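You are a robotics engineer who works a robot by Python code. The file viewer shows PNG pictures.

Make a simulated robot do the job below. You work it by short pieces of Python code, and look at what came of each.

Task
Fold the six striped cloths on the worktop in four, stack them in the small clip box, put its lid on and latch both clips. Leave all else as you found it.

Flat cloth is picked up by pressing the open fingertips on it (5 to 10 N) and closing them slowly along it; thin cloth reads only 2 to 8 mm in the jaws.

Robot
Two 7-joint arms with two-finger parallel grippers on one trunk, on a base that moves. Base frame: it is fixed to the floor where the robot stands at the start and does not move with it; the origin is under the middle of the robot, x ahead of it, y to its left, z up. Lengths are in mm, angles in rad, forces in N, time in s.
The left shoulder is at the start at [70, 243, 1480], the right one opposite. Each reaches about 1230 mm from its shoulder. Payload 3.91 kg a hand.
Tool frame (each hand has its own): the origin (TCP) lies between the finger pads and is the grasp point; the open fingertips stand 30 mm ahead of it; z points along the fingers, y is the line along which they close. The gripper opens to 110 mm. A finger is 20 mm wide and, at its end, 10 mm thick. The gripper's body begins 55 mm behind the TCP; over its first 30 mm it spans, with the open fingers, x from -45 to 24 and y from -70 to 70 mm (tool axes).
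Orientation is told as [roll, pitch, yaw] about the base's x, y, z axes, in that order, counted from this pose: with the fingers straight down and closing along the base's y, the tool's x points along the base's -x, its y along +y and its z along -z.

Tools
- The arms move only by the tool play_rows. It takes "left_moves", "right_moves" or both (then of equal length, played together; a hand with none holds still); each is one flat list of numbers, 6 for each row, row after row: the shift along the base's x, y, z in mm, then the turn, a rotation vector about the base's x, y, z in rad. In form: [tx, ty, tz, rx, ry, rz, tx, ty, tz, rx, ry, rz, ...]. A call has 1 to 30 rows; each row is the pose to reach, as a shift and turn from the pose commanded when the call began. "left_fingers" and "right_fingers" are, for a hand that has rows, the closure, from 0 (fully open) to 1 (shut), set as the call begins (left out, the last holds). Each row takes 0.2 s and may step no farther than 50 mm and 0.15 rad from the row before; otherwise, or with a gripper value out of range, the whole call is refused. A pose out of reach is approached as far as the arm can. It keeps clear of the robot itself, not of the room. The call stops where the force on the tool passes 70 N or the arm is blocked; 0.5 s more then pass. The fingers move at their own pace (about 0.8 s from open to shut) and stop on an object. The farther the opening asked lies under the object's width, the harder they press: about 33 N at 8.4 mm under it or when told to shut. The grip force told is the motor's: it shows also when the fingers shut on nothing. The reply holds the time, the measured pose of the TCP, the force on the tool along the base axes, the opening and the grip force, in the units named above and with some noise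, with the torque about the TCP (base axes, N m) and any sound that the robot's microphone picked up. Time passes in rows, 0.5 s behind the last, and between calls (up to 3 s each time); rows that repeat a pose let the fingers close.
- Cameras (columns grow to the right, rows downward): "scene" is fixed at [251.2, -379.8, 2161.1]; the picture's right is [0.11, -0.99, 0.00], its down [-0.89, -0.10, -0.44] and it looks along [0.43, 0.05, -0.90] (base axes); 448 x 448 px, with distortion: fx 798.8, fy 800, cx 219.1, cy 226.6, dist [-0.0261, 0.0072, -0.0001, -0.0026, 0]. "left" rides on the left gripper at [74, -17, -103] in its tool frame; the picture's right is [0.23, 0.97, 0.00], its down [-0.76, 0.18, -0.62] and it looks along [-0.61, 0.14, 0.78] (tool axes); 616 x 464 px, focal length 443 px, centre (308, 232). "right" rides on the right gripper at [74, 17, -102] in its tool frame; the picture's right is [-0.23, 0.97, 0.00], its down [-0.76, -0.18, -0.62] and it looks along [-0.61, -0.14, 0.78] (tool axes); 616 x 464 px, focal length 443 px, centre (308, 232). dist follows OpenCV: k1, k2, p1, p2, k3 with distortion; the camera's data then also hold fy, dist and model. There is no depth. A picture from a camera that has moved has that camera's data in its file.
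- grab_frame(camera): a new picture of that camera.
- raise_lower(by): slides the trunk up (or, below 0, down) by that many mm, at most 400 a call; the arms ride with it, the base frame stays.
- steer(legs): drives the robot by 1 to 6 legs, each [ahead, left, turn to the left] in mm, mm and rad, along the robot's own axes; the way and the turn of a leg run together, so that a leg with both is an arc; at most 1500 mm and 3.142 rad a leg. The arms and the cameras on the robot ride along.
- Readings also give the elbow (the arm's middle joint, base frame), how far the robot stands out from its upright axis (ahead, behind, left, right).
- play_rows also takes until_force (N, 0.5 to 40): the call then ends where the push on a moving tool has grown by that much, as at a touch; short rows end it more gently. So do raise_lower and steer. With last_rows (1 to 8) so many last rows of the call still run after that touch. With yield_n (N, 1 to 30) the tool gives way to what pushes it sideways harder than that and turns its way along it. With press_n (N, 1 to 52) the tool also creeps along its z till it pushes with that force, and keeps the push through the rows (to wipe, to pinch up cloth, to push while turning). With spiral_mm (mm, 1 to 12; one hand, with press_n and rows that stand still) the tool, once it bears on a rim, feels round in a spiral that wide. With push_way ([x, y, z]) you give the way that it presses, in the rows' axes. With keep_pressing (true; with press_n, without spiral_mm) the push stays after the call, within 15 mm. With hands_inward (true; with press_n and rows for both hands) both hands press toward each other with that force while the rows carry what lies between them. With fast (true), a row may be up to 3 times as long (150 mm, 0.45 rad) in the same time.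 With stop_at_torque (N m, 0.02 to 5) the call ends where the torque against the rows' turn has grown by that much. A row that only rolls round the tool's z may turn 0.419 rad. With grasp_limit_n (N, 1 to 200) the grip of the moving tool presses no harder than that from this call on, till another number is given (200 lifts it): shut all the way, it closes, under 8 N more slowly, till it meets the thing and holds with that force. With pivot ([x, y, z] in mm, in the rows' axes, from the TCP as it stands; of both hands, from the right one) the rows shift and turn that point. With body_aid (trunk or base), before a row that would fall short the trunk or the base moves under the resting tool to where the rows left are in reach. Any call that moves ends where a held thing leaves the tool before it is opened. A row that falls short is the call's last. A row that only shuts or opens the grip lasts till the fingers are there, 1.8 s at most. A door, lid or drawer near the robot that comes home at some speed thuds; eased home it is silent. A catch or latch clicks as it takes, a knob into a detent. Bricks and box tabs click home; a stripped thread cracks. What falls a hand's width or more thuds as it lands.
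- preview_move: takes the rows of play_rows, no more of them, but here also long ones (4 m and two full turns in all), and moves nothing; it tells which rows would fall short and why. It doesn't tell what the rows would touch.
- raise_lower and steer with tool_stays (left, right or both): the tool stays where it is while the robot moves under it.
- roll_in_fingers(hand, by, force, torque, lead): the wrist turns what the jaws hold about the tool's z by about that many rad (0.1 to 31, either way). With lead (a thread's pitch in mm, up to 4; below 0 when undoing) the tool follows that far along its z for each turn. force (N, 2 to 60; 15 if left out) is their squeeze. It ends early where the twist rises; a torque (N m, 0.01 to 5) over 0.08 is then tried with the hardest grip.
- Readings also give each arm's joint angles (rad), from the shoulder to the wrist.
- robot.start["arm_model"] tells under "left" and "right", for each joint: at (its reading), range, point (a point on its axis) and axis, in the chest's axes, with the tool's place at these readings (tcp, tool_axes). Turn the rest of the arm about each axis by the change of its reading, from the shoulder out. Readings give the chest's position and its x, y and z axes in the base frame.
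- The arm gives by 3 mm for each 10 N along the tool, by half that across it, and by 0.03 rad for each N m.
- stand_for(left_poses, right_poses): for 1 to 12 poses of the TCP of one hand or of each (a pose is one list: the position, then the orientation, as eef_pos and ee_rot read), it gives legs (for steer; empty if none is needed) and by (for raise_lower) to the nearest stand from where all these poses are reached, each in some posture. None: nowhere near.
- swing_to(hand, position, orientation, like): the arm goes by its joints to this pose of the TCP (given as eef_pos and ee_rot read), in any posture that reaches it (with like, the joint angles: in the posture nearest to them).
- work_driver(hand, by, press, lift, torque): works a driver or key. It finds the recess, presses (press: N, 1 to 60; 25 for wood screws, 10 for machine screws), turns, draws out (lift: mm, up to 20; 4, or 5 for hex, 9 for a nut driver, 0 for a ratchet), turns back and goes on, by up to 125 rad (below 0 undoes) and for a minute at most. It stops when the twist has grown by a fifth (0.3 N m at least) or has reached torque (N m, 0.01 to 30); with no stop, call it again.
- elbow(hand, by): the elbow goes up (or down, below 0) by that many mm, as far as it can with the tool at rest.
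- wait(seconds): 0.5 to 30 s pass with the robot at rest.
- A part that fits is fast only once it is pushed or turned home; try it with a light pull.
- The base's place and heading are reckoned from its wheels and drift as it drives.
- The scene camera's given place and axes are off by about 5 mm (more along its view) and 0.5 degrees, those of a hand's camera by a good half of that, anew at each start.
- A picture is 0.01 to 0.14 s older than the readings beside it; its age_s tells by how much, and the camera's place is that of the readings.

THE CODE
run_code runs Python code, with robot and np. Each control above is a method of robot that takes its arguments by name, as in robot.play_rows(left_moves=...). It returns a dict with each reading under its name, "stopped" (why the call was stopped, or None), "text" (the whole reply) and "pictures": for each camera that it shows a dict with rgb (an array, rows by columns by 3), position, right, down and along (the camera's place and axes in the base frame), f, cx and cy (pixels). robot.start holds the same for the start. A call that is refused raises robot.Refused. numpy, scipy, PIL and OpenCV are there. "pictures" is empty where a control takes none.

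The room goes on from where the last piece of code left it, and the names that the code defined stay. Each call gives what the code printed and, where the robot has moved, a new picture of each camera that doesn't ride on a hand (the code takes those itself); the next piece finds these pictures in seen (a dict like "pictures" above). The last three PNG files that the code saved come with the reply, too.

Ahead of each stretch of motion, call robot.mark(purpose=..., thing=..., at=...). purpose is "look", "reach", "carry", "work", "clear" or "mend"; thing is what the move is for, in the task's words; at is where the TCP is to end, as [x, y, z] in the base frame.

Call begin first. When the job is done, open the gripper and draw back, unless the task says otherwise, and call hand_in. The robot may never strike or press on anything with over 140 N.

Request:
begin()

```text
The code runs in /workdir/runs/start0.
clock: 0.0
left_eef_pos: [889.7, -67.1, 1149.2]
left_ee_rot: [0.002, 0.0, 0.002]
left_wrist_force: [0.0, 0.0, 0.0]
left_ft_torque: [0.0, 0.0, 0.0]
left_finger_gap: 110.0
left_gripper_force: 0.2
left_joint angles: [1.293, 0.251, -1.386, 1.29, -1.866, 1.597, -2.131]
left_elbow: [584.0, 341.0, 1341.0]
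right_eef_pos: [385.3, -513.1, 1045.5]
right_ee_rot: [0.002, 0.002, 0.0]
right_wrist_force: [0.0, 0.0, 0.0]
right_ft_torque: [0.0, 0.0, 0.0]
right_finger_gap: 110.0
right_gripper_force: 0.0
right_joint angles: [-0.588, 0.833, 0.386, 2.349, 0.913, -1.759, 0.353]
right_elbow: [-97.0, -652.0, 1167.0]
trunk travel left (down, up): [-925.0, 15.0]
robot x, y, heading: [-1.4, -0.1, 0.002]
stands out: [950.0, 270.0, 430.0, 750.0]
chest position: [10.5, -5.2, 1479.7]
chest axes: [[1.0, 0.0, -0.0071], [0.0, 1.0, 0.0035], [0.0071, -0.0035, 1.0]]
at 0 s; pictures: scene
```

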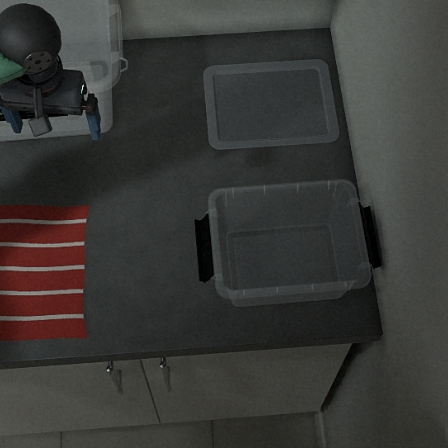

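```python
from PIL import Image
import cv2, json
print({k:v for k,v in robot.start.items() if k not in('pictures','text')})
def save(p,name,scale=1,gain=1.0):
    im=p['rgb'] if isinstance(p,dict) else p
    im=np.clip(im.astype(float)*gain,0,255).astype(np.uint8)
    I=Image.fromarray(im)
    if scale!=1: I=I.resize((int(I.width*scale),int(I.height*scale)),Image.BICUBIC)
    I.save(name)
P={}
for c in ['scene','left','right']:
    r=robot.grab_frame(camera=c)
    P[c]=r['pictures'][c]
    print(c,{k:v for k,v in P[c].items() if k!='rgb'})
save(P['scene'],'s.png',2,1.6);save(P['left'],'l.png',1.5,1.3);save(P['right'],'r.png',1.5,1.3)
```

```text
{'stopped': None, 'clock': 0.0, 'left_eef_pos': [889.7, -67.1, 1149.2], 'left_ee_rot': [0.002, 0.0, 0.002], 'left_wrist_force': [0.0, 0.0, 0.0], 'left_ft_torque': [0.0, 0.0, 0.0], 'left_finger_gap': 110.0, 'left_gripper_force': 0.2, 'left_joint angles': [1.293, 0.251, -1.386, 1.29, -1.866, 1.597, -2.131], 'left_elbow': [584.0, 341.0, 1341.0], 'right_eef_pos': [385.3, -513.1, 1045.5], 'right_ee_rot': [0.002, 0.002, 0.0], 'right_wrist_force': [0.0, 0.0, 0.0], 'right_ft_torque': [0.0, 0.0, 0.0], 'right_finger_gap': 110.0, 'right_gripper_force': 0.0, 'right_joint angles': [-0.588, 0.833, 0.386, 2.349, 0.913, -1.759, 0.353], 'right_elbow': [-97.0, -652.0, 1167.0], 'trunk travel left (down, up)': [-925.0, 15.0], 'robot x, y, heading': [-1.4, -0.1, 0.002], 'stands out': [950.0, 270.0, 430.0, 750.0], 'chest position': [10.5, -5.2, 1479.7], 'chest axes': [[1.0, 0.0, -0.0071], [0.0, 1.0, 0.0035], [0.0071, -0.0035, 1.0]], 'arm_model': {'left': {'at': [1.29311, 0.25063, -1.38562, 1.29015, -1.86558, 1.59733, -2.13052], 'range': [[-1.15192, 2.96706], [-0.40143, 2.56563], [-2.56563, 2.56563], [0.03491, 2.51327], [-2.86234, 2.86234], [-2.00713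, 2.00713], [-3.00197, 3.00197]], 'point': [[59.5, 161.1, 0.6], [59.5, 247.7, 0.3], [210.9, 287.8, -41.9], [574.9, 346.0, -135.9], [690.1, 229.4, -140.1], [870.5, -57.9, -126.9], [871.3, -58.2, -181.8]], 'axis': [[0.0, -1.0, 0.0035], [0.2673, 0.0034, 0.9636], [-0.9335, -0.247, 0.2598], [-0.2188, -0.1817, -0.9587], [-0.5314, 0.8462, -0.0391], [0.8466, 0.5321, 0.0091], [-0.0144, 0.0059, 0.9999]], 'slides': [False, False, False, False, False, False, False], 'tcp': [873.3, -59.0, -316.8], 'tool_axes': [[-0.9999, -0.0014, -0.0144], [-0.0013, 1.0, -0.0059], [0.0144, -0.0059, -0.9999]]}, 'right': {'at': [-0.58765, 0.8327, 0.38554, 2.34834, 0.91263, -1.75894, 0.35221], 'range': [[-1.15192, 2.96706], [-0.40143, 2.56563], [-2.56563, 2.56563], [0.03491, 2.51327], [-2.86234, 2.86234], [-2.00713, 2.00713], [-3.00197, 3.00197]], 'point': [[59.5, -150.7, 1.7], [59.5, -237.3, 2.0], [-0.4, -357.6, -88.9], [-105.7, -647.9, -311.1], [55.6, -619.9, -301.5], [367.9, -504.7, -234.6], [368.6, -505.0, -289.6]], 'axis': [[0.0, -1.0, 0.0035], [-0.8362, 0.0019, 0.5484], [-0.369, -0.7418, -0.56], [0.0615, -0.6207, 0.7816], [0.9198, 0.3394, 0.1971], [0.3443, -0.9388, 0.0099], [0.0131, -0.0057, -0.9999]], 'slides': [False, False, False, False, False, False, False], 'tcp': [370.3, -505.8, -424.6], 'tool_axes': [[-0.9999, 0.0005, -0.0131], [0.0006, 1.0, -0.0057], [0.0131, -0.0057, -0.9999]]}}}
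scene {'position': array([ 251.2, -379.8, 2161.1]), 'right': array([ 0.1097, -0.994 ,  0.    ]), 'down': array([-0.8937, -0.0987, -0.4376]), 'along': array([ 0.435 ,  0.048 , -0.8992]), 'f': 798.8, 'cx': 219.1, 'cy': 226.6, 'fy': 800.0, 'dist': array([-0.0261,  0.0072, -0.0001, -0.0026,  0.    ]), 'model': 'radial', 'age_s': 0.088}
left {'position': array([ 817. ,  -84. , 1251.3]), 'right': array([-0.2283,  0.9735,  0.0026]), 'down': array([0.7617, 0.177 , 0.6233]), 'along': array([ 0.6064,  0.1443, -0.782 ]), 'f': 442.9, 'cx': 308.0, 'cy': 232.0, 'age_s': 0.051}
right {'position': array([ 311.8, -495.1, 1149. ]), 'right': array([0.2281, 0.9736, 0.0021]), 'down': array([ 0.7625, -0.18  ,  0.6214]), 'along': array([ 0.6055, -0.1402, -0.7834]), 'f': 442.9, 'cx': 308.0, 'cy': 232.0, 'age_s': 0.036}
at 0 s; pictures: s.png, l.png, r.png
```

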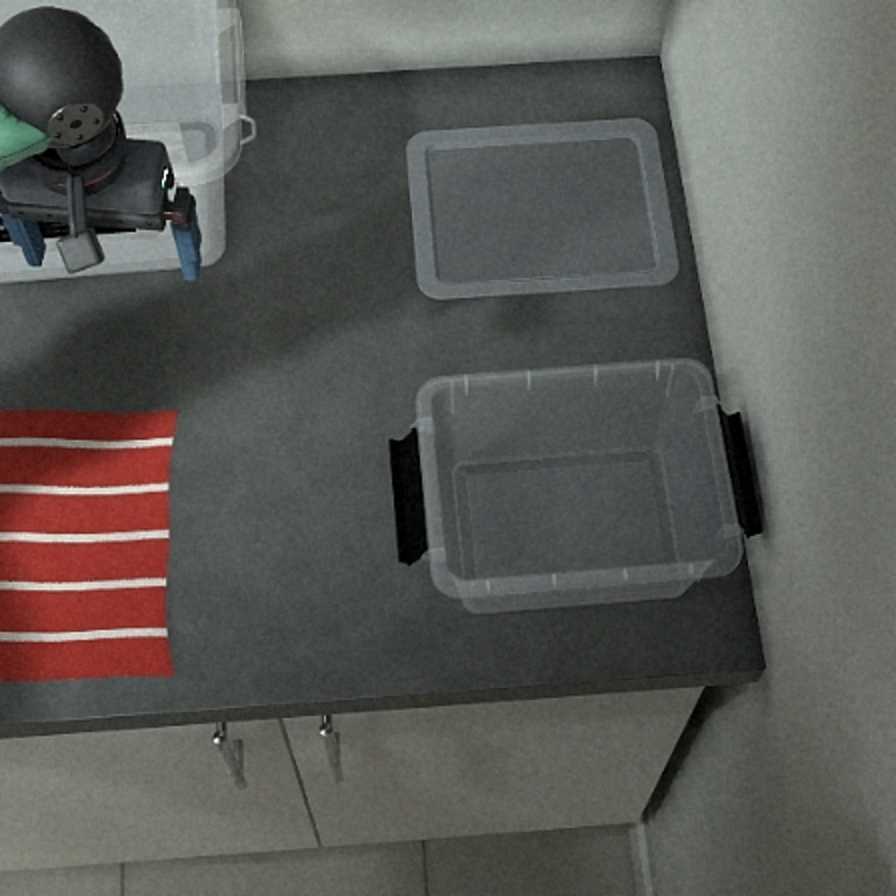

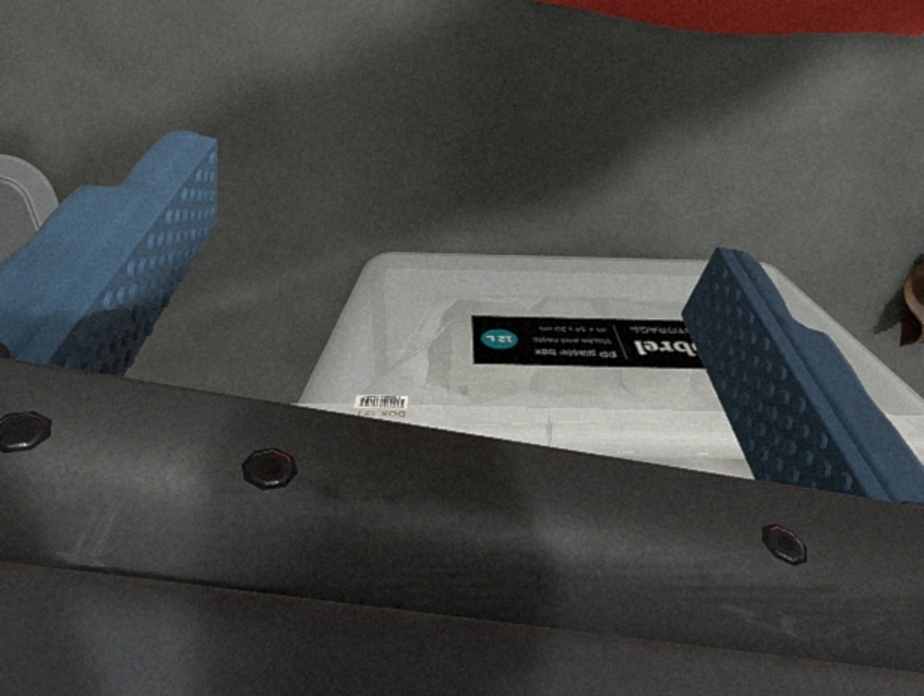

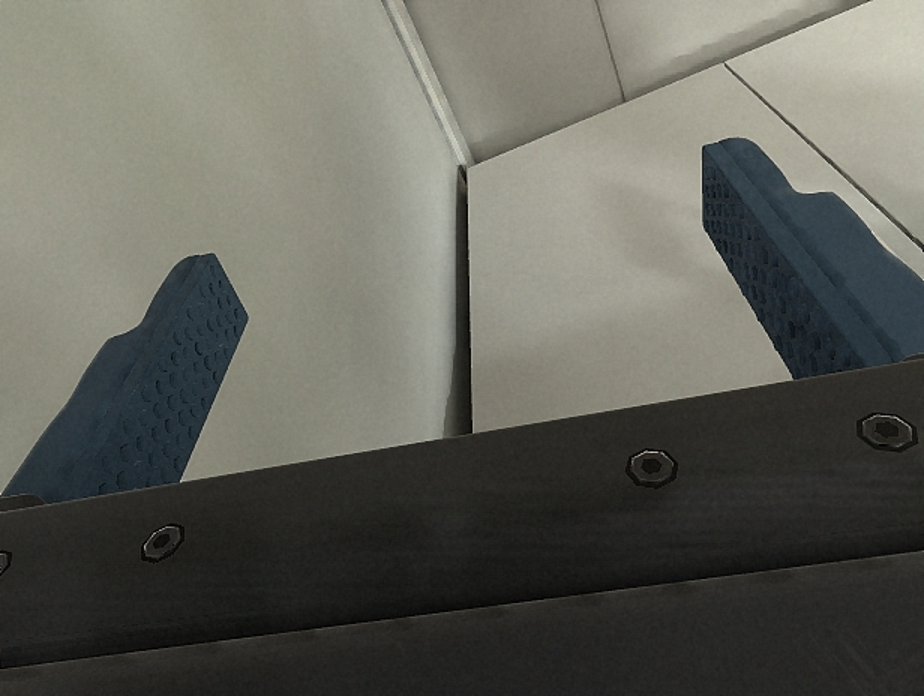

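```python
def ray(p,u,v):
    if 'dist' in p:
        K=np.array([[p['f'],0,p['cx']],[0,p.get('fy',p['f']),p['cy']],[0,0,1]])
        x,y=cv2.undistortPoints(np.array([[[u,v]]],float),K,np.array(p['dist'],float))[0,0]
    else:
        x=(u-p['cx'])/p['f'];y=(v-p['cy'])/p['f']
    d=np.array(p['along'])+x*np.array(p['right'])+y*np.array(p['down'])
    return np.array(p['position'],float),d/np.linalg.norm(d)
def hit(p,u,v,z):
    o,d=ray(p,u,v);return o+d*(z-o[2])/d[2]
def proj(p,X):
    X=np.atleast_2d(np.array(X,float))-p['position']
    c=np.stack([X@p['right'],X@p['down'],X@p['along']],1)
    if 'dist' in p:
        K=np.array([[p['f'],0,p['cx']],[0,p.get('fy',p['f']),p['cy']],[0,0,1]])
        return cv2.projectPoints(c,np.zeros(3),np.zeros(3),K,np.array(p['dist'],float))[0][:,0]
    return np.stack([p['cx']+p['f']*c[:,0]/c[:,2],p['cy']+p['f']*c[:,1]/c[:,2]],1)
def tri(*obs):
    A=np.zeros((3,3));b=np.zeros(3);R=[]
    for p,u,v in obs:
        o,d=ray(p,u,v);M=np.eye(3)-np.outer(d,d);A+=M;b+=M@o;R.append((o,M))
    X=np.linalg.solve(A,b)
    return X,[round(float(np.linalg.norm(M@(X-o))),1) for o,M in R]
np.set_printoptions(precision=1,suppress=True,linewidth=160)
S=P['scene'];L=P['left'];Rr=P['right']
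print(tri((S,643/2,820/2),(Rr,468/1.5,165/1.5)))
print(tri((S,222/2,262/2),(L,378/1.5,254/1.5)))
print(tri((S,425/2,293/2),(L,35/1.5,168/1.5)))
for z in (800,850,900):
    print(z,[hit(S,u/2,v/2,z) for u,v in [(178,410),(173,675),(0,410),(0,680),(765,668),(660,57),(0,725)]])
    print(z,[hit(L,u/1.5,v/1.5,z) for u,v in [(535,2),(700,32),(924,33),(378,254),(770,262),(35,168)]])
```

```text
(array([ 758.9, -590.4,   76.5]), [3.4, 3.4])
(array([1046. ,  -85.8,  878.6]), [2.7, 2.7])
(array([1023.2, -282.1,  896.1]), [2.0, 2.0])
800 [array([928. , -53.9, 800. ]), array([666.5, -97.3, 800. ]), array([909.3, 116. , 800. ]), array([644.9,  54.4, 800. ]), array([ 730.3, -620.3,  800. ]), array([1408.5, -493.6,  800. ]), array([604.7,  45.1, 800. ])]
800 [array([892.3, -19.1, 800. ]), array([885. ,  87.2, 800. ]), array([853.3, 225.3, 800. ]), array([1090.5,  -86. ,  800. ]), array([1027.6,  216. ,  800. ]), array([1076. , -334.8,  800. ])]
850 [array([903.2, -65.9, 850. ]), array([ 651.2, -107.6,  850. ]), array([885.1,  97.8, 850. ]), array([630.5,  38.5, 850. ]), array([ 712.7, -611.5,  850. ]), array([1366. , -489.4,  850. ]), array([591.7,  29.5, 850. ])]
850 [array([884. , -26.3, 850. ]), array([877.4,  68.3, 850. ]), array([849.3, 191.1, 850. ]), array([1060.2,  -85.8,  850. ]), array([1004.2,  182.8,  850. ]), array([1047.3, -307. ,  850. ])]
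900 [array([878.3, -77.9, 900. ]), array([ 636., -118.,  900.]), array([860.9,  79.6, 900. ]), array([616. ,  22.5, 900. ]), array([ 695.1, -602.7,  900. ]), array([1323.5, -485.2,  900. ]), array([578.8,  13.9, 900. ])]
900 [array([875.6, -33.5, 900. ]), array([869.9,  49.3, 900. ]), array([845.2, 156.8, 900. ]), array([1029.9,  -85.5,  900. ]), array([980.9, 149.5, 900. ]), array([1018.6, -279.2,  900. ])]
at 0 s; pictures: none, as the robot has not moved
```

```python
from scipy.spatial.transform import Rotation as Rot, Slerp
R0=np.diag([-1.,1,-1])
ST={'last':robot.start}
def rpy(r): return Rot.from_euler('xyz',r)
def cur(h):
    r=ST['last'];return np.array(r[h+'_eef_pos'],float),rpy(r[h+'_ee_rot'])
def upd(r,show=True):
    if 'left_eef_pos' in r: ST['last']=r
    if show:
        s='t=%.1f stop=%s'%(r.get('clock',0),r.get('stopped'))
        for h in('left','right'):
            s+='\n %s p=%s r=%s F=%s gap=%s gf=%s'%(h,r[h+'_eef_pos'],r[h+'_ee_rot'],r[h+'_wrist_force'],r[h+'_finger_gap'],r[h+'_gripper_force'])
        print(s)
    return r
def rows_from(h,poses,base=None):
    p0,r0=base if base is not None else cur(h);out=[]
    for p,r in poses: out+=list(np.array(p)-p0)+list((r*r0.inv()).as_rotvec())
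    return [float(x) for x in out]
def line(a,b,n,ease=True):
    out=[]
    rv=(b[1]*a[1].inv()).as_rotvec()
    for i in range(1,n+1):
        t=i/n
        if ease: t=0.5*t+0.5*(3*t*t-2*t**3)
        out.append((a[0]+(np.array(b[0])-a[0])*t,Rot.from_rotvec(rv*t)*a[1]))
    return out
def nrows(a,b,v=38,w=0.115):
    return int(max(1,np.ceil(np.linalg.norm(np.array(b[0])-a[0])/v),np.ceil((b[1]*a[1].inv()).magnitude()/w)))
YAW=0.185
tgt=(np.array([520,350,1450.]),rpy([0,0.1,YAW+0.1]))
a=cur('left');n=nrows(a,tgt)
r=robot.preview_move(left_moves=rows_from('left',line(a,tgt,n)));print(r['text'])
```

```text
every row is in reach
at 0 s; pictures: scene
```

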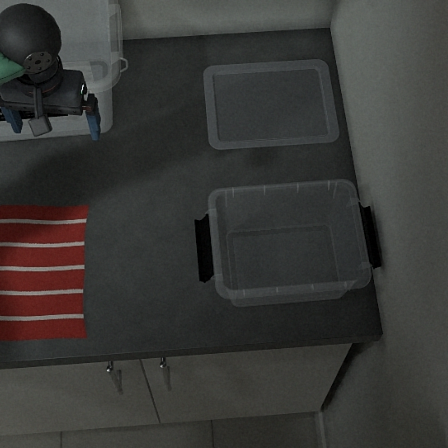

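```python
tgt=(np.array([560,350,1450.]),rpy([0,0.18,YAW+0.1]))
a=cur('left');n=nrows(a,tgt)
robot.mark(purpose='look',thing='the six striped cloths on the worktop',at=list(tgt[0]))
r=upd(robot.play_rows(left_moves=rows_from('left',line(a,tgt,n))))
def grab(c): return robot.grab_frame(camera=c)['pictures'][c]
L1=grab('left');save(L1,'l.png',2,1.3)
```

```text
t=4.5 stop=None
 left p=[558.0, 351.6, 1452.2] r=[-0.005, 0.178, 0.283] F=[0.1, 0.1, 0.1] gap=110.0 gf=0.0
 right p=[385.1, -512.1, 1046.5] r=[0.002, 0.002, 0.0] F=[-0.2, 0.2, 0.0] gap=110.0 gf=0.0
at 5 s; pictures: scene, l.png
```

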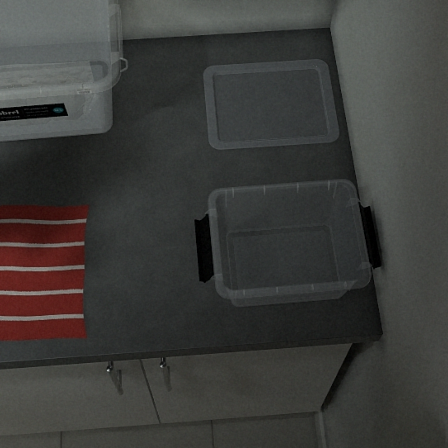

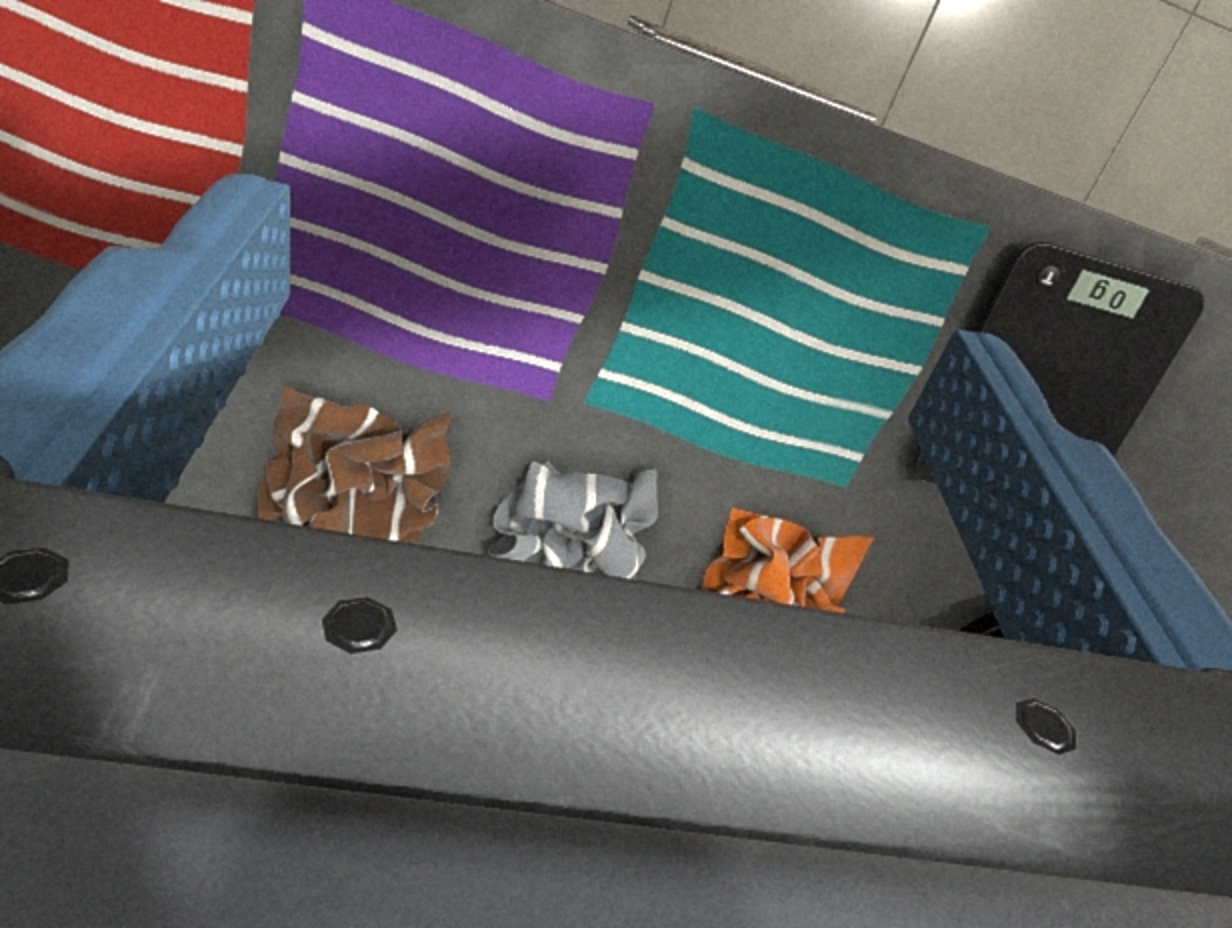

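```python
S1=seen['scene']
cY,sY=np.cos(YAW),np.sin(YAW)
def W(u,v,z=0): return np.array([cY*u-sY*v,sY*u+cY*v,z])
def UV(p): return np.array([cY*p[0]+sY*p[1],-sY*p[0]+cY*p[1]]+([p[2]] if len(p)>2 else []))
def ortho(p,z,u0,u1,v0,v1,s=1.0,gain=1.2,grid=50,raw=False):
    us=np.arange(u1,u0,-1/s);vs=np.arange(v1,v0,-1/s)
    U,V=np.meshgrid(us,vs,indexing='ij')
    X=np.stack([cY*U-sY*V,sY*U+cY*V,np.full_like(U,z)],-1).reshape(-1,3)
    px=proj(p,X).reshape(U.shape+(2,)).astype(np.float32)
    front=((X-p['position'])@p['along']).reshape(U.shape)>0
    px[~front]=-10
    im=cv2.remap(p['rgb'],px[...,0],px[...,1],cv2.INTER_CUBIC)
    im=np.clip(im*float(gain),0,255).astype(np.uint8)
    if raw: return im
    return gridon(im,u0,u1,v0,v1,s,grid)
def gridon(im,u0,u1,v0,v1,s,grid=50):
    im=im.copy();ov=im.copy()
    for u in range(int(np.ceil(u0/grid)*grid),int(u1),grid):
        y=int(round((u1-u)*s));cv2.line(ov,(0,y),(im.shape[1],y),(255,255,0),1)
    for v in range(int(np.ceil(v0/grid)*grid),int(v1),grid):
        x=int(round((v1-v)*s));cv2.line(ov,(x,0),(x,im.shape[0]),(255,255,0),1)
    im=cv2.addWeighted(ov,0.25,im,0.75,0)
    for u in range(int(np.ceil(u0/grid)*grid),int(u1),grid):
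        cv2.putText(im,str(u),(2,int((u1-u)*s)+4),0,0.4,(255,255,0),1)
    for v in range(int(np.ceil(v0/grid)*grid),int(v1),grid):
        cv2.putText(im,str(v),(int((v1-v)*s)-12,12),0,0.4,(255,255,0),1)
    return im
ZT=890
save(ortho(L1,ZT,500,1250,-300,1100,1),'a.png')
save(ortho(S1,ZT,500,1300,-850,50,1.2,1.7),'b.png')
save(ortho(L,ZT,700,1250,-550,250,1.2,1.3),'c.png')
```

```text
at 5 s; pictures: a.png, b.png, c.png
```

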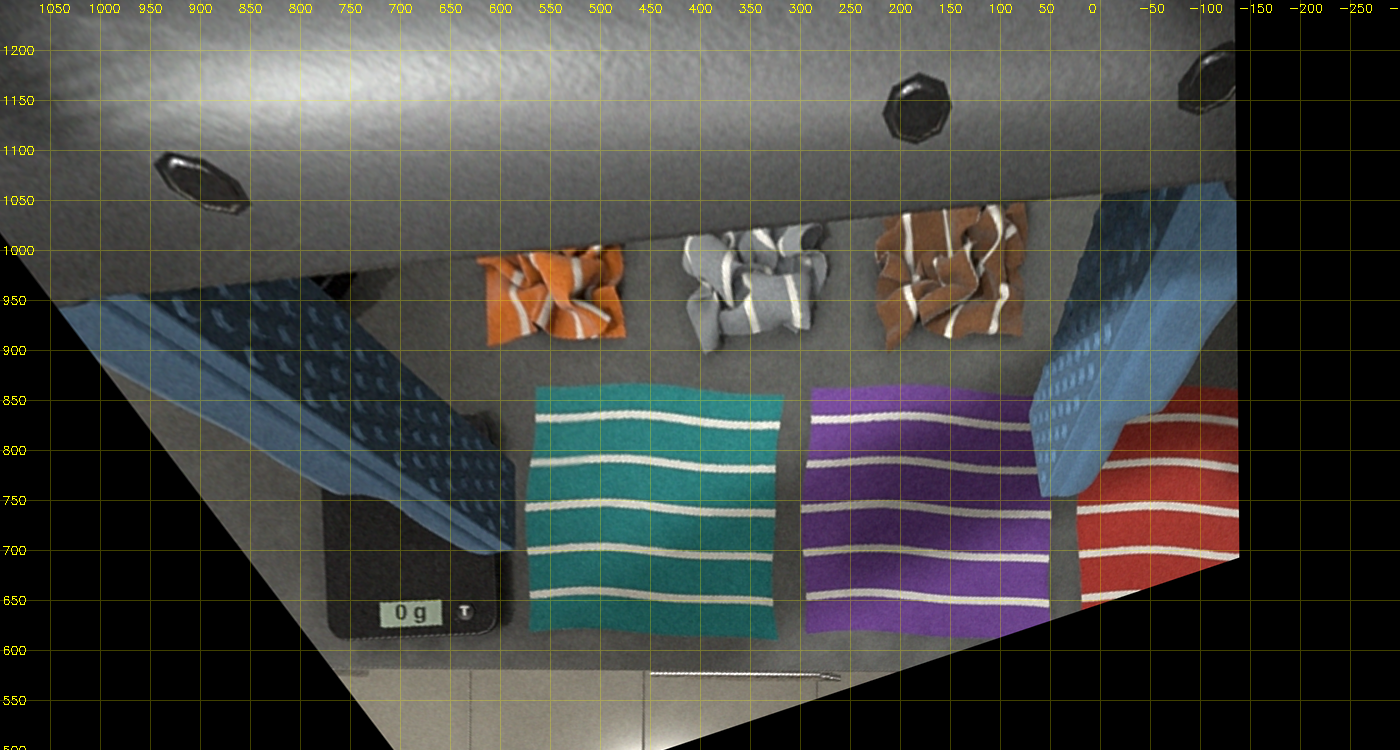

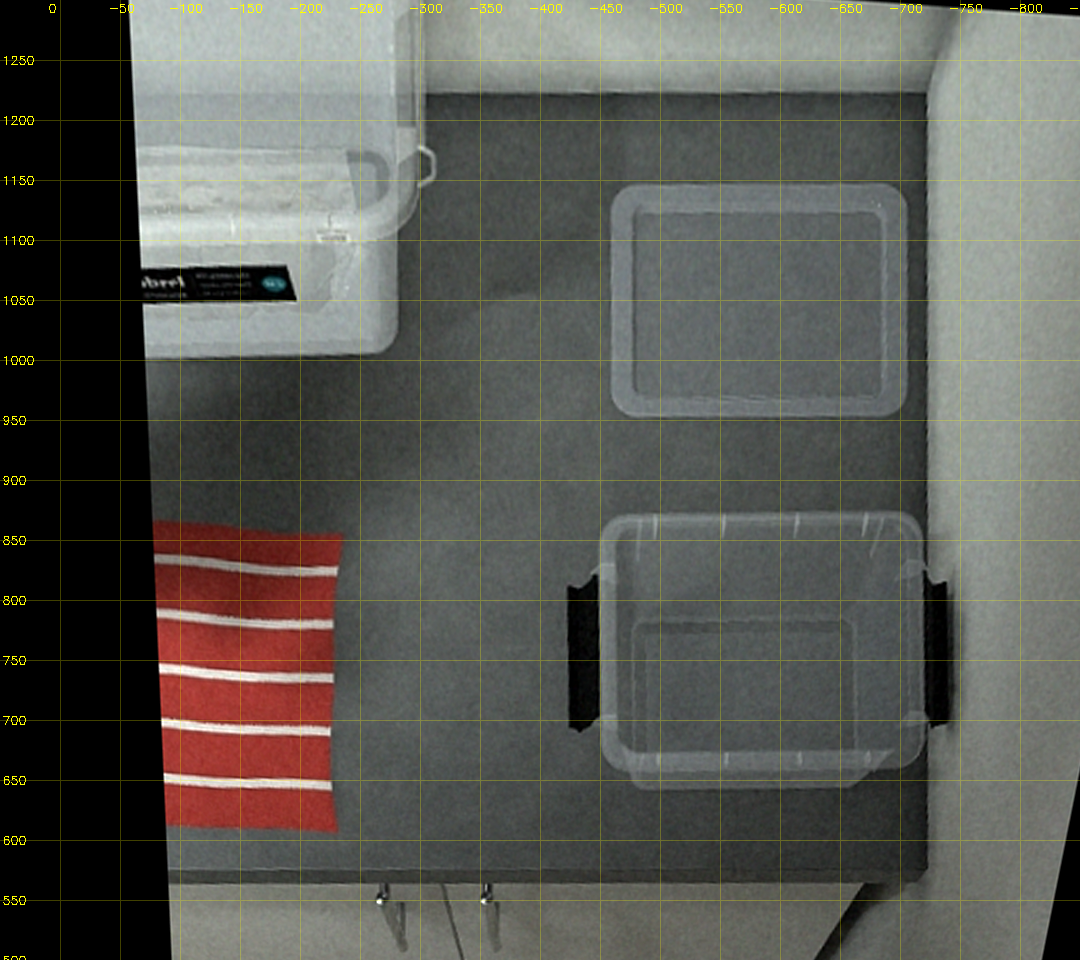

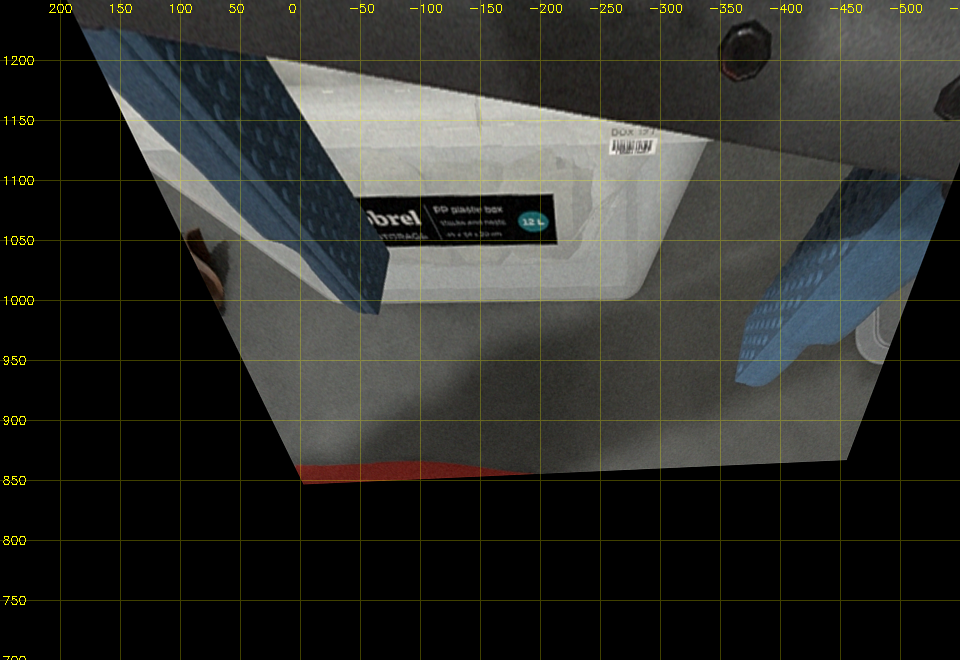

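```python
d=W(160,90)[:2]-np.array([-1.4,-0.1]);th=YAW-0.002
c,s=np.cos(-th/2-0.002),np.sin(-th/2-0.002)
leg=[float(c*d[0]-s*d[1]),float(s*d[0]+c*d[1]),th];print(leg)
robot.mark(purpose='reach',thing='the striped cloths on the worktop',at=[float(x) for x in W(718,441,1452)])
r=upd(robot.steer(legs=[leg]));print(r['text'])
L2=grab('left');R2=grab('right');S2=grab('scene');print(S2['position'])
save(L2,'l.png',2,1.2);save(R2,'r.png',2,1.3)
save(ortho(L2,ZT,500,1300,-100,1100,1),'a.png')
```

```text
[152.51039453513923, 104.21194564038088, 0.183]
t=6.9 stop=None
 left p=[627.0, 564.5, 1450.9] r=[-0.005, 0.18, 0.463] F=[0.1, 0.2, 0.3] gap=110.0 gf=0.0
 right p=[612.0, -316.4, 1046.4] r=[0.0, 0.004, 0.18] F=[-0.5, -0.1, 0.3] gap=110.0 gf=0.0
clock: 6.9
left_eef_pos: [627.0, 564.5, 1450.9]
left_ee_rot: [-0.005, 0.18, 0.463]
left_wrist_force: [0.1, 0.2, 0.3]
left_ft_torque: [-0.03, 0.03, 0.01]
left_finger_gap: 110.0
left_gripper_force: 0.0
left_joint angles: [1.531, 1.216, -1.176, 2.176, -1.196, 1.911, -1.817]
left_elbow: [293.0, 895.0, 1488.0]
right_eef_pos: [612.0, -316.4, 1046.4]
right_ee_rot: [0.0, 0.004, 0.18]
right_wrist_force: [-0.5, -0.1, 0.3]
right_ft_torque: [0.01, -0.07, 0.01]
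right_finger_gap: 110.0
right_gripper_force: 0.0
right_joint angles: [-0.583, 0.834, 0.379, 2.335, 0.915, -1.752, 0.346]
right_elbow: [163.0, -541.0, 1169.0]
trunk travel left (down, up): [-928.0, 12.0]
robot x, y, heading: [140.8, 113.8, 0.183]
stands out: [650.0, 270.0, 830.0, 750.0]
chest position: [148.2, 119.9, 1482.5]
chest axes: [[0.9837, 0.1796, -0.0059], [-0.1796, 0.9837, -0.0006], [0.0057, 0.0016, 1.0]]
[ 251.2 -379.8 2161.1]
at 7 s; pictures: scene, l.png, r.png, a.png
```

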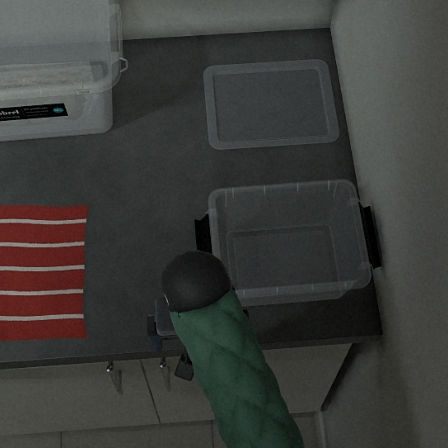

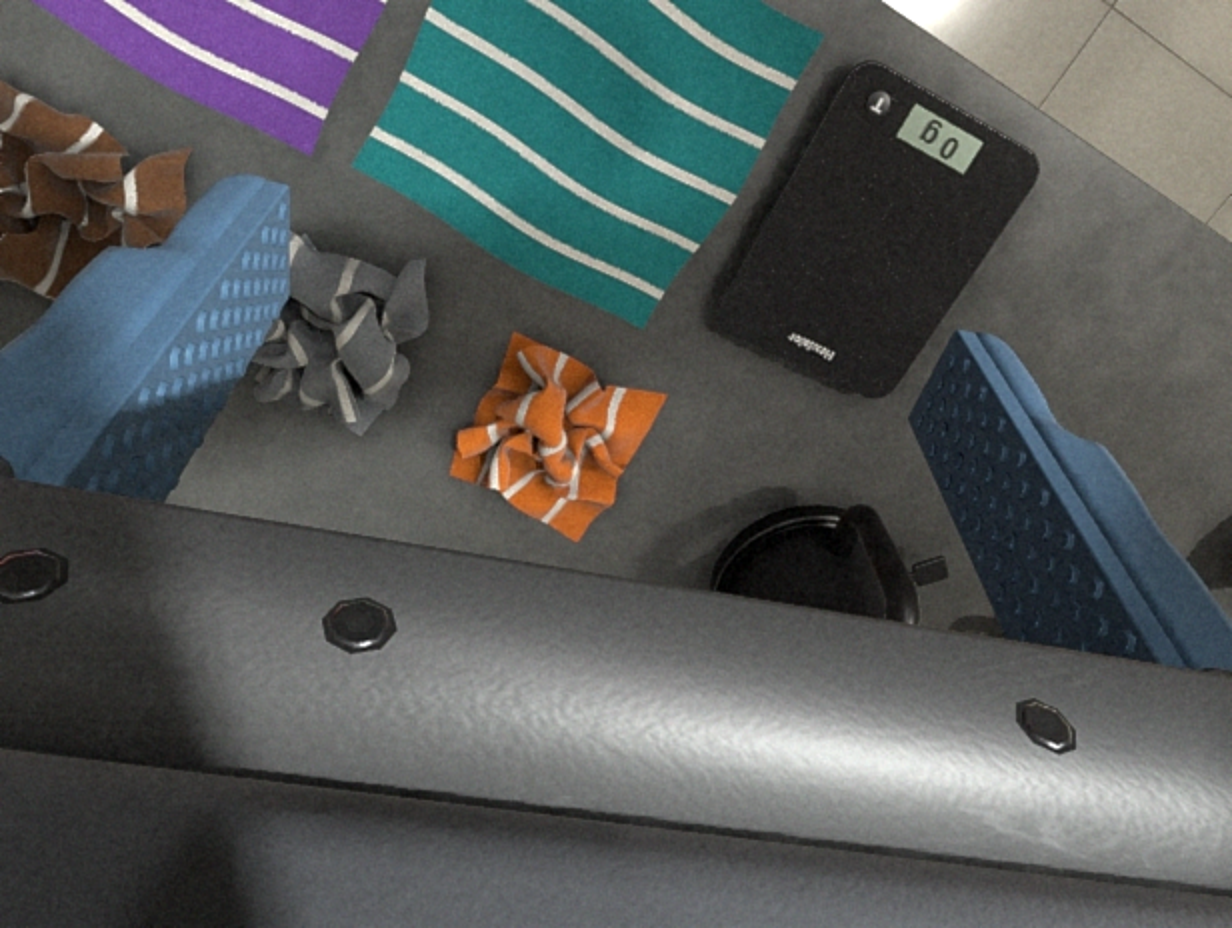

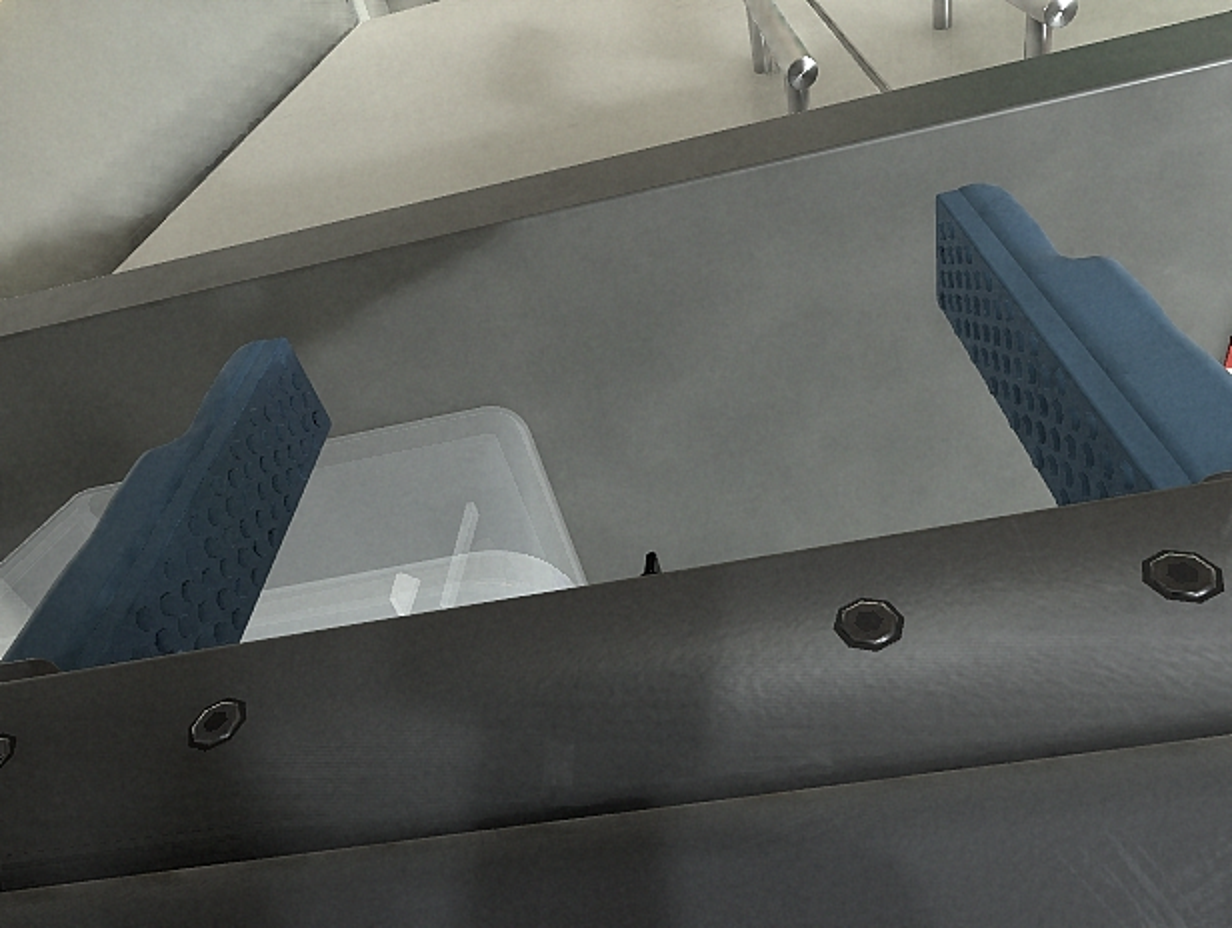

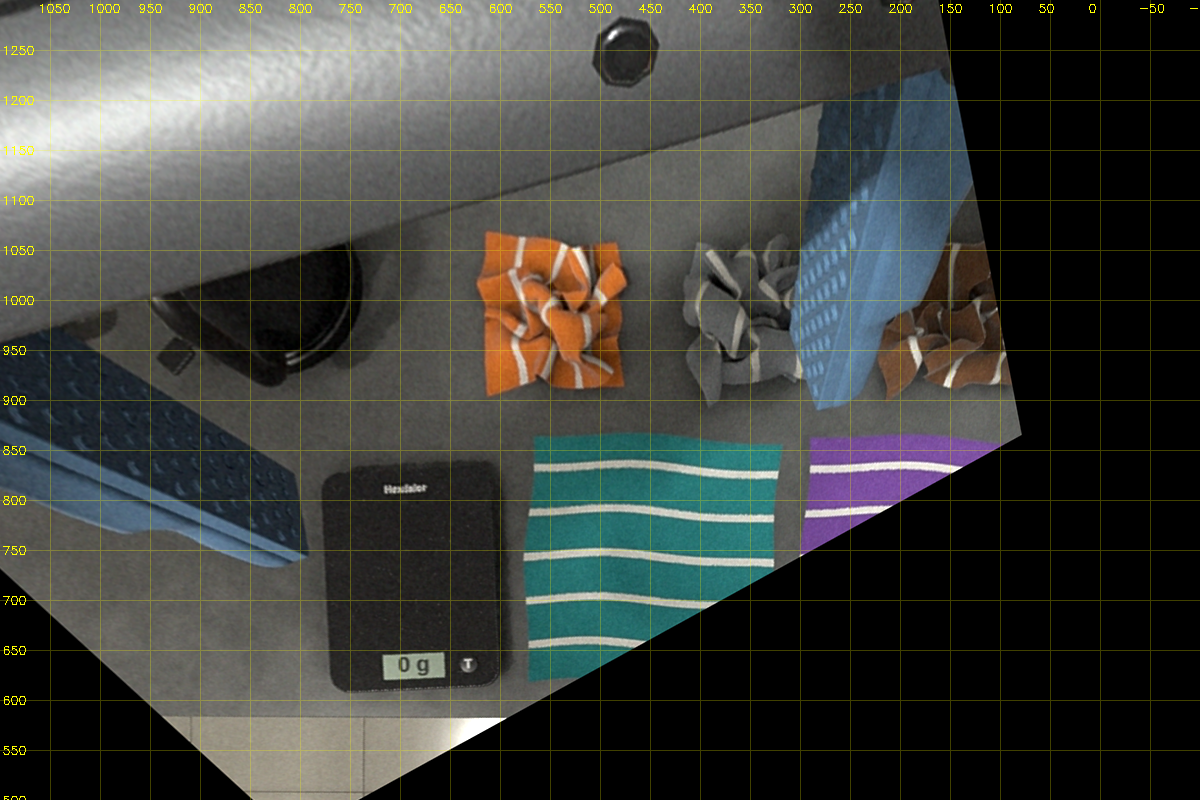

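```python
from scipy.optimize import least_squares
AM=robot.start['arm_model']
def fk(h,q,r=None):
    r=r or ST['last'];m=AM[h]
    Rm=np.eye(3);t=np.zeros(3);pts=[]
    for i in range(7):
        a=np.array(m['axis'][i]);a/=np.linalg.norm(a);p=np.array(m['point'][i])
        pts.append(Rm@p+t)
        Ri=Rot.from_rotvec(a*(q[i]-m['at'][i])).as_matrix()
        t=Rm@(p-Ri@p)+t;Rm=Rm@Ri
    C=np.array(r['chest axes']).T;c=np.array(r['chest position'])
    tcp=C@(Rm@np.array(m['tcp'])+t)+c
    T=C@Rm@np.array(m['tool_axes']).T
    return tcp,Rot.from_matrix(T@R0.T),np.array([C@p+c for p in pts])
for h in('left','right'):
    t,R_,pts=fk(h,ST['last'][h+'_joint angles']);print(t,R_.as_euler('xyz').round(3).tolist(),pts[3])
def ik(h,p,R,q0,w=0.02):
    lo,hi=np.array(AM[h]['range']).T
    q0=np.clip(q0,lo+0.02,hi-0.02)
    def f(q):
        t,R_,_=fk(h,q);return np.r_[(t-p)/100,(R_*R.inv()).as_rotvec()*3,w*(q-q0)]
    s=least_squares(f,q0,bounds=(lo,hi));return s.x,np.linalg.norm(s.fun[:6])
def RR(yaw=0,tu=0,tv=0):
    # yaw in room frame; tu: hand leans toward +u (wrist farther), tv: wrist leans toward +v
    return Rot.from_euler('z',YAW)*Rot.from_rotvec([-tv,tu,0])*Rot.from_euler('z',yaw)
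qL=np.array([0.9,0.4,-0.9,1.6,1.3,-1.5,0.0]);qR=np.array(ST['last']['right_joint angles'])
for h,q0,pp,y in [('left',qL,(835,5,1000),-np.pi/2),('left',qL,(620,5,930),-np.pi/2),('left',qL,(835,555,930),-np.pi/2),('right',qR,(835,-215,1000),np.pi/2),('right',qR,(620,-215,930),np.pi/2),('right',qR,(835,335,930),np.pi/2)]:
    q,e=ik(h,W(*pp),RR(y),q0);print(h,pp,q.round(2).tolist(),round(e,3),UV(fk(h,q)[2][3]))
print(robot.preview_move(left_moves=rows_from('left',[(W(835,5,1060),RR(-np.pi/2))]))['text'])
print(robot.preview_move(right_moves=rows_from('right',[(W(835,-215,1060),RR(np.pi/2))]))['text'])
save(np.vstack([ortho(L1,ZT,880,1100,40,650,2.3),ortho(L2,ZT,880,1100,40,650,2.3)]),'a.png')
```

```text
[ 616.3  567.5 1455.3] [-0.011, 0.173, 0.461] [ 290.1  901.  1486.1]
[ 603.9 -313.6 1051.5] [-0.001, -0.004, 0.181] [ 160.6 -536.9 1171.9]
left (835, 5, 1000) [0.94, 0.32, -1.34, 1.68, 0.98, -1.63, -0.3] 0.0 [ 657.1  472.8 1179.3]
left (620, 5, 930) [0.74, 0.39, -1.49, 1.99, 0.78, -1.65, -0.03] 0.0 [ 580.1  503.8 1104.6]
left (835, 555, 930) [0.68, 1.08, -1.1, 1.71, 1.13, -1.3, -0.97] 0.0 [ 422.6  796.7 1268.5]
right (835, -215, 1000) [0.35, 0.63, -0.47, 1.87, 0.75, -1.85, -1.0] 0.0 [ 410.7 -456.6 1079.4]
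right (620, -215, 930) [-0.08, 0.8, -0.43, 2.2, 0.67, -1.68, -0.86] 0.0 [ 227.7 -525.  1095.8]
right (835, 335, 930) [0.56, -0.13, -0.89, 1.35, 0.36, -1.79, -0.64] 0.0 [ 528.1  -53.1 1043.9]
left hand would fall short: row 1 (row 1: joint 7 at its end (1 is at the shoulder); short by 75.0 mm and 0.227 rad; another posture of the arm reaches the last pose; with body_aid the robot looks for a place from which the rows are in reach)
every row is in reach
at 7 s; pictures: scene, a.png
```

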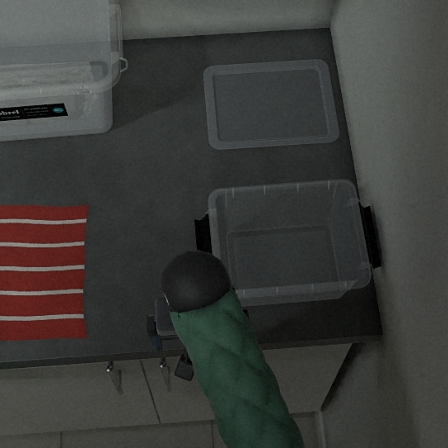

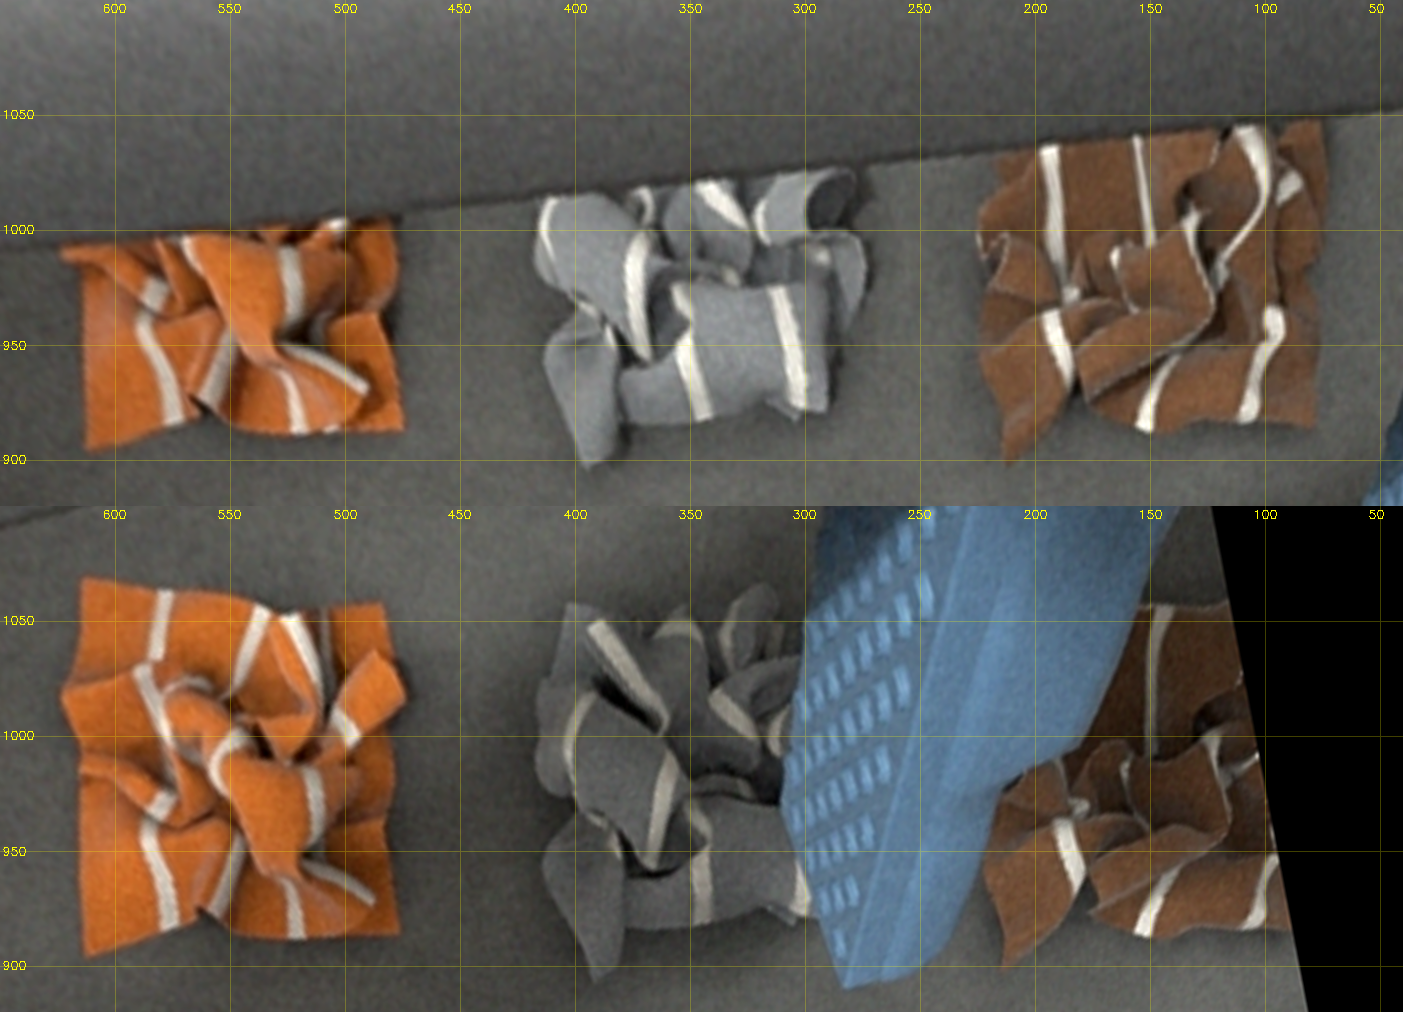

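```python
def fl(x): return [float(a) for a in x]
p=W(770,50,1170);R_=RR(-np.pi/2)
q,e=ik('left',p,R_,np.array([1.1,0.4,-1.4,1.7,1.1,-1.6,-0.3]));print(q.round(2).tolist(),UV(fk('left',q)[2][3]))
robot.mark(purpose='reach',thing='red striped cloth',at=fl(p))
r=upd(robot.swing_to(hand='left',position=fl(p),orientation=fl(R_.as_euler('xyz')),like=fl(q)))
print(r['left_joint angles'],UV(r['left_elbow']))
L3=grab('left');save(L3,'l.png',1.5,1.2)
save(ortho(L3,ZT,550,1050,-350,150,2),'a.png')
```

```text
[1.14, 0.45, -1.35, 2.0, 1.23, -1.75, -0.09] [ 690.1  537.8 1280.6]
t=13.9 stop=None
 left p=[747.6, 190.7, 1170.1] r=[-0.002, -0.003, -1.386] F=[0.0, 0.0, -0.1] gap=110.0 gf=0.1
 right p=[610.8, -318.5, 1045.9] r=[0.002, 0.002, 0.18] F=[-0.1, 0.0, 0.1] gap=110.0 gf=0.0
[1.133, 0.469, -1.332, 2.032, 1.227, -1.759, -0.086] [ 686.4  542.  1280. ]
at 14 s; pictures: scene, l.png, a.png
```

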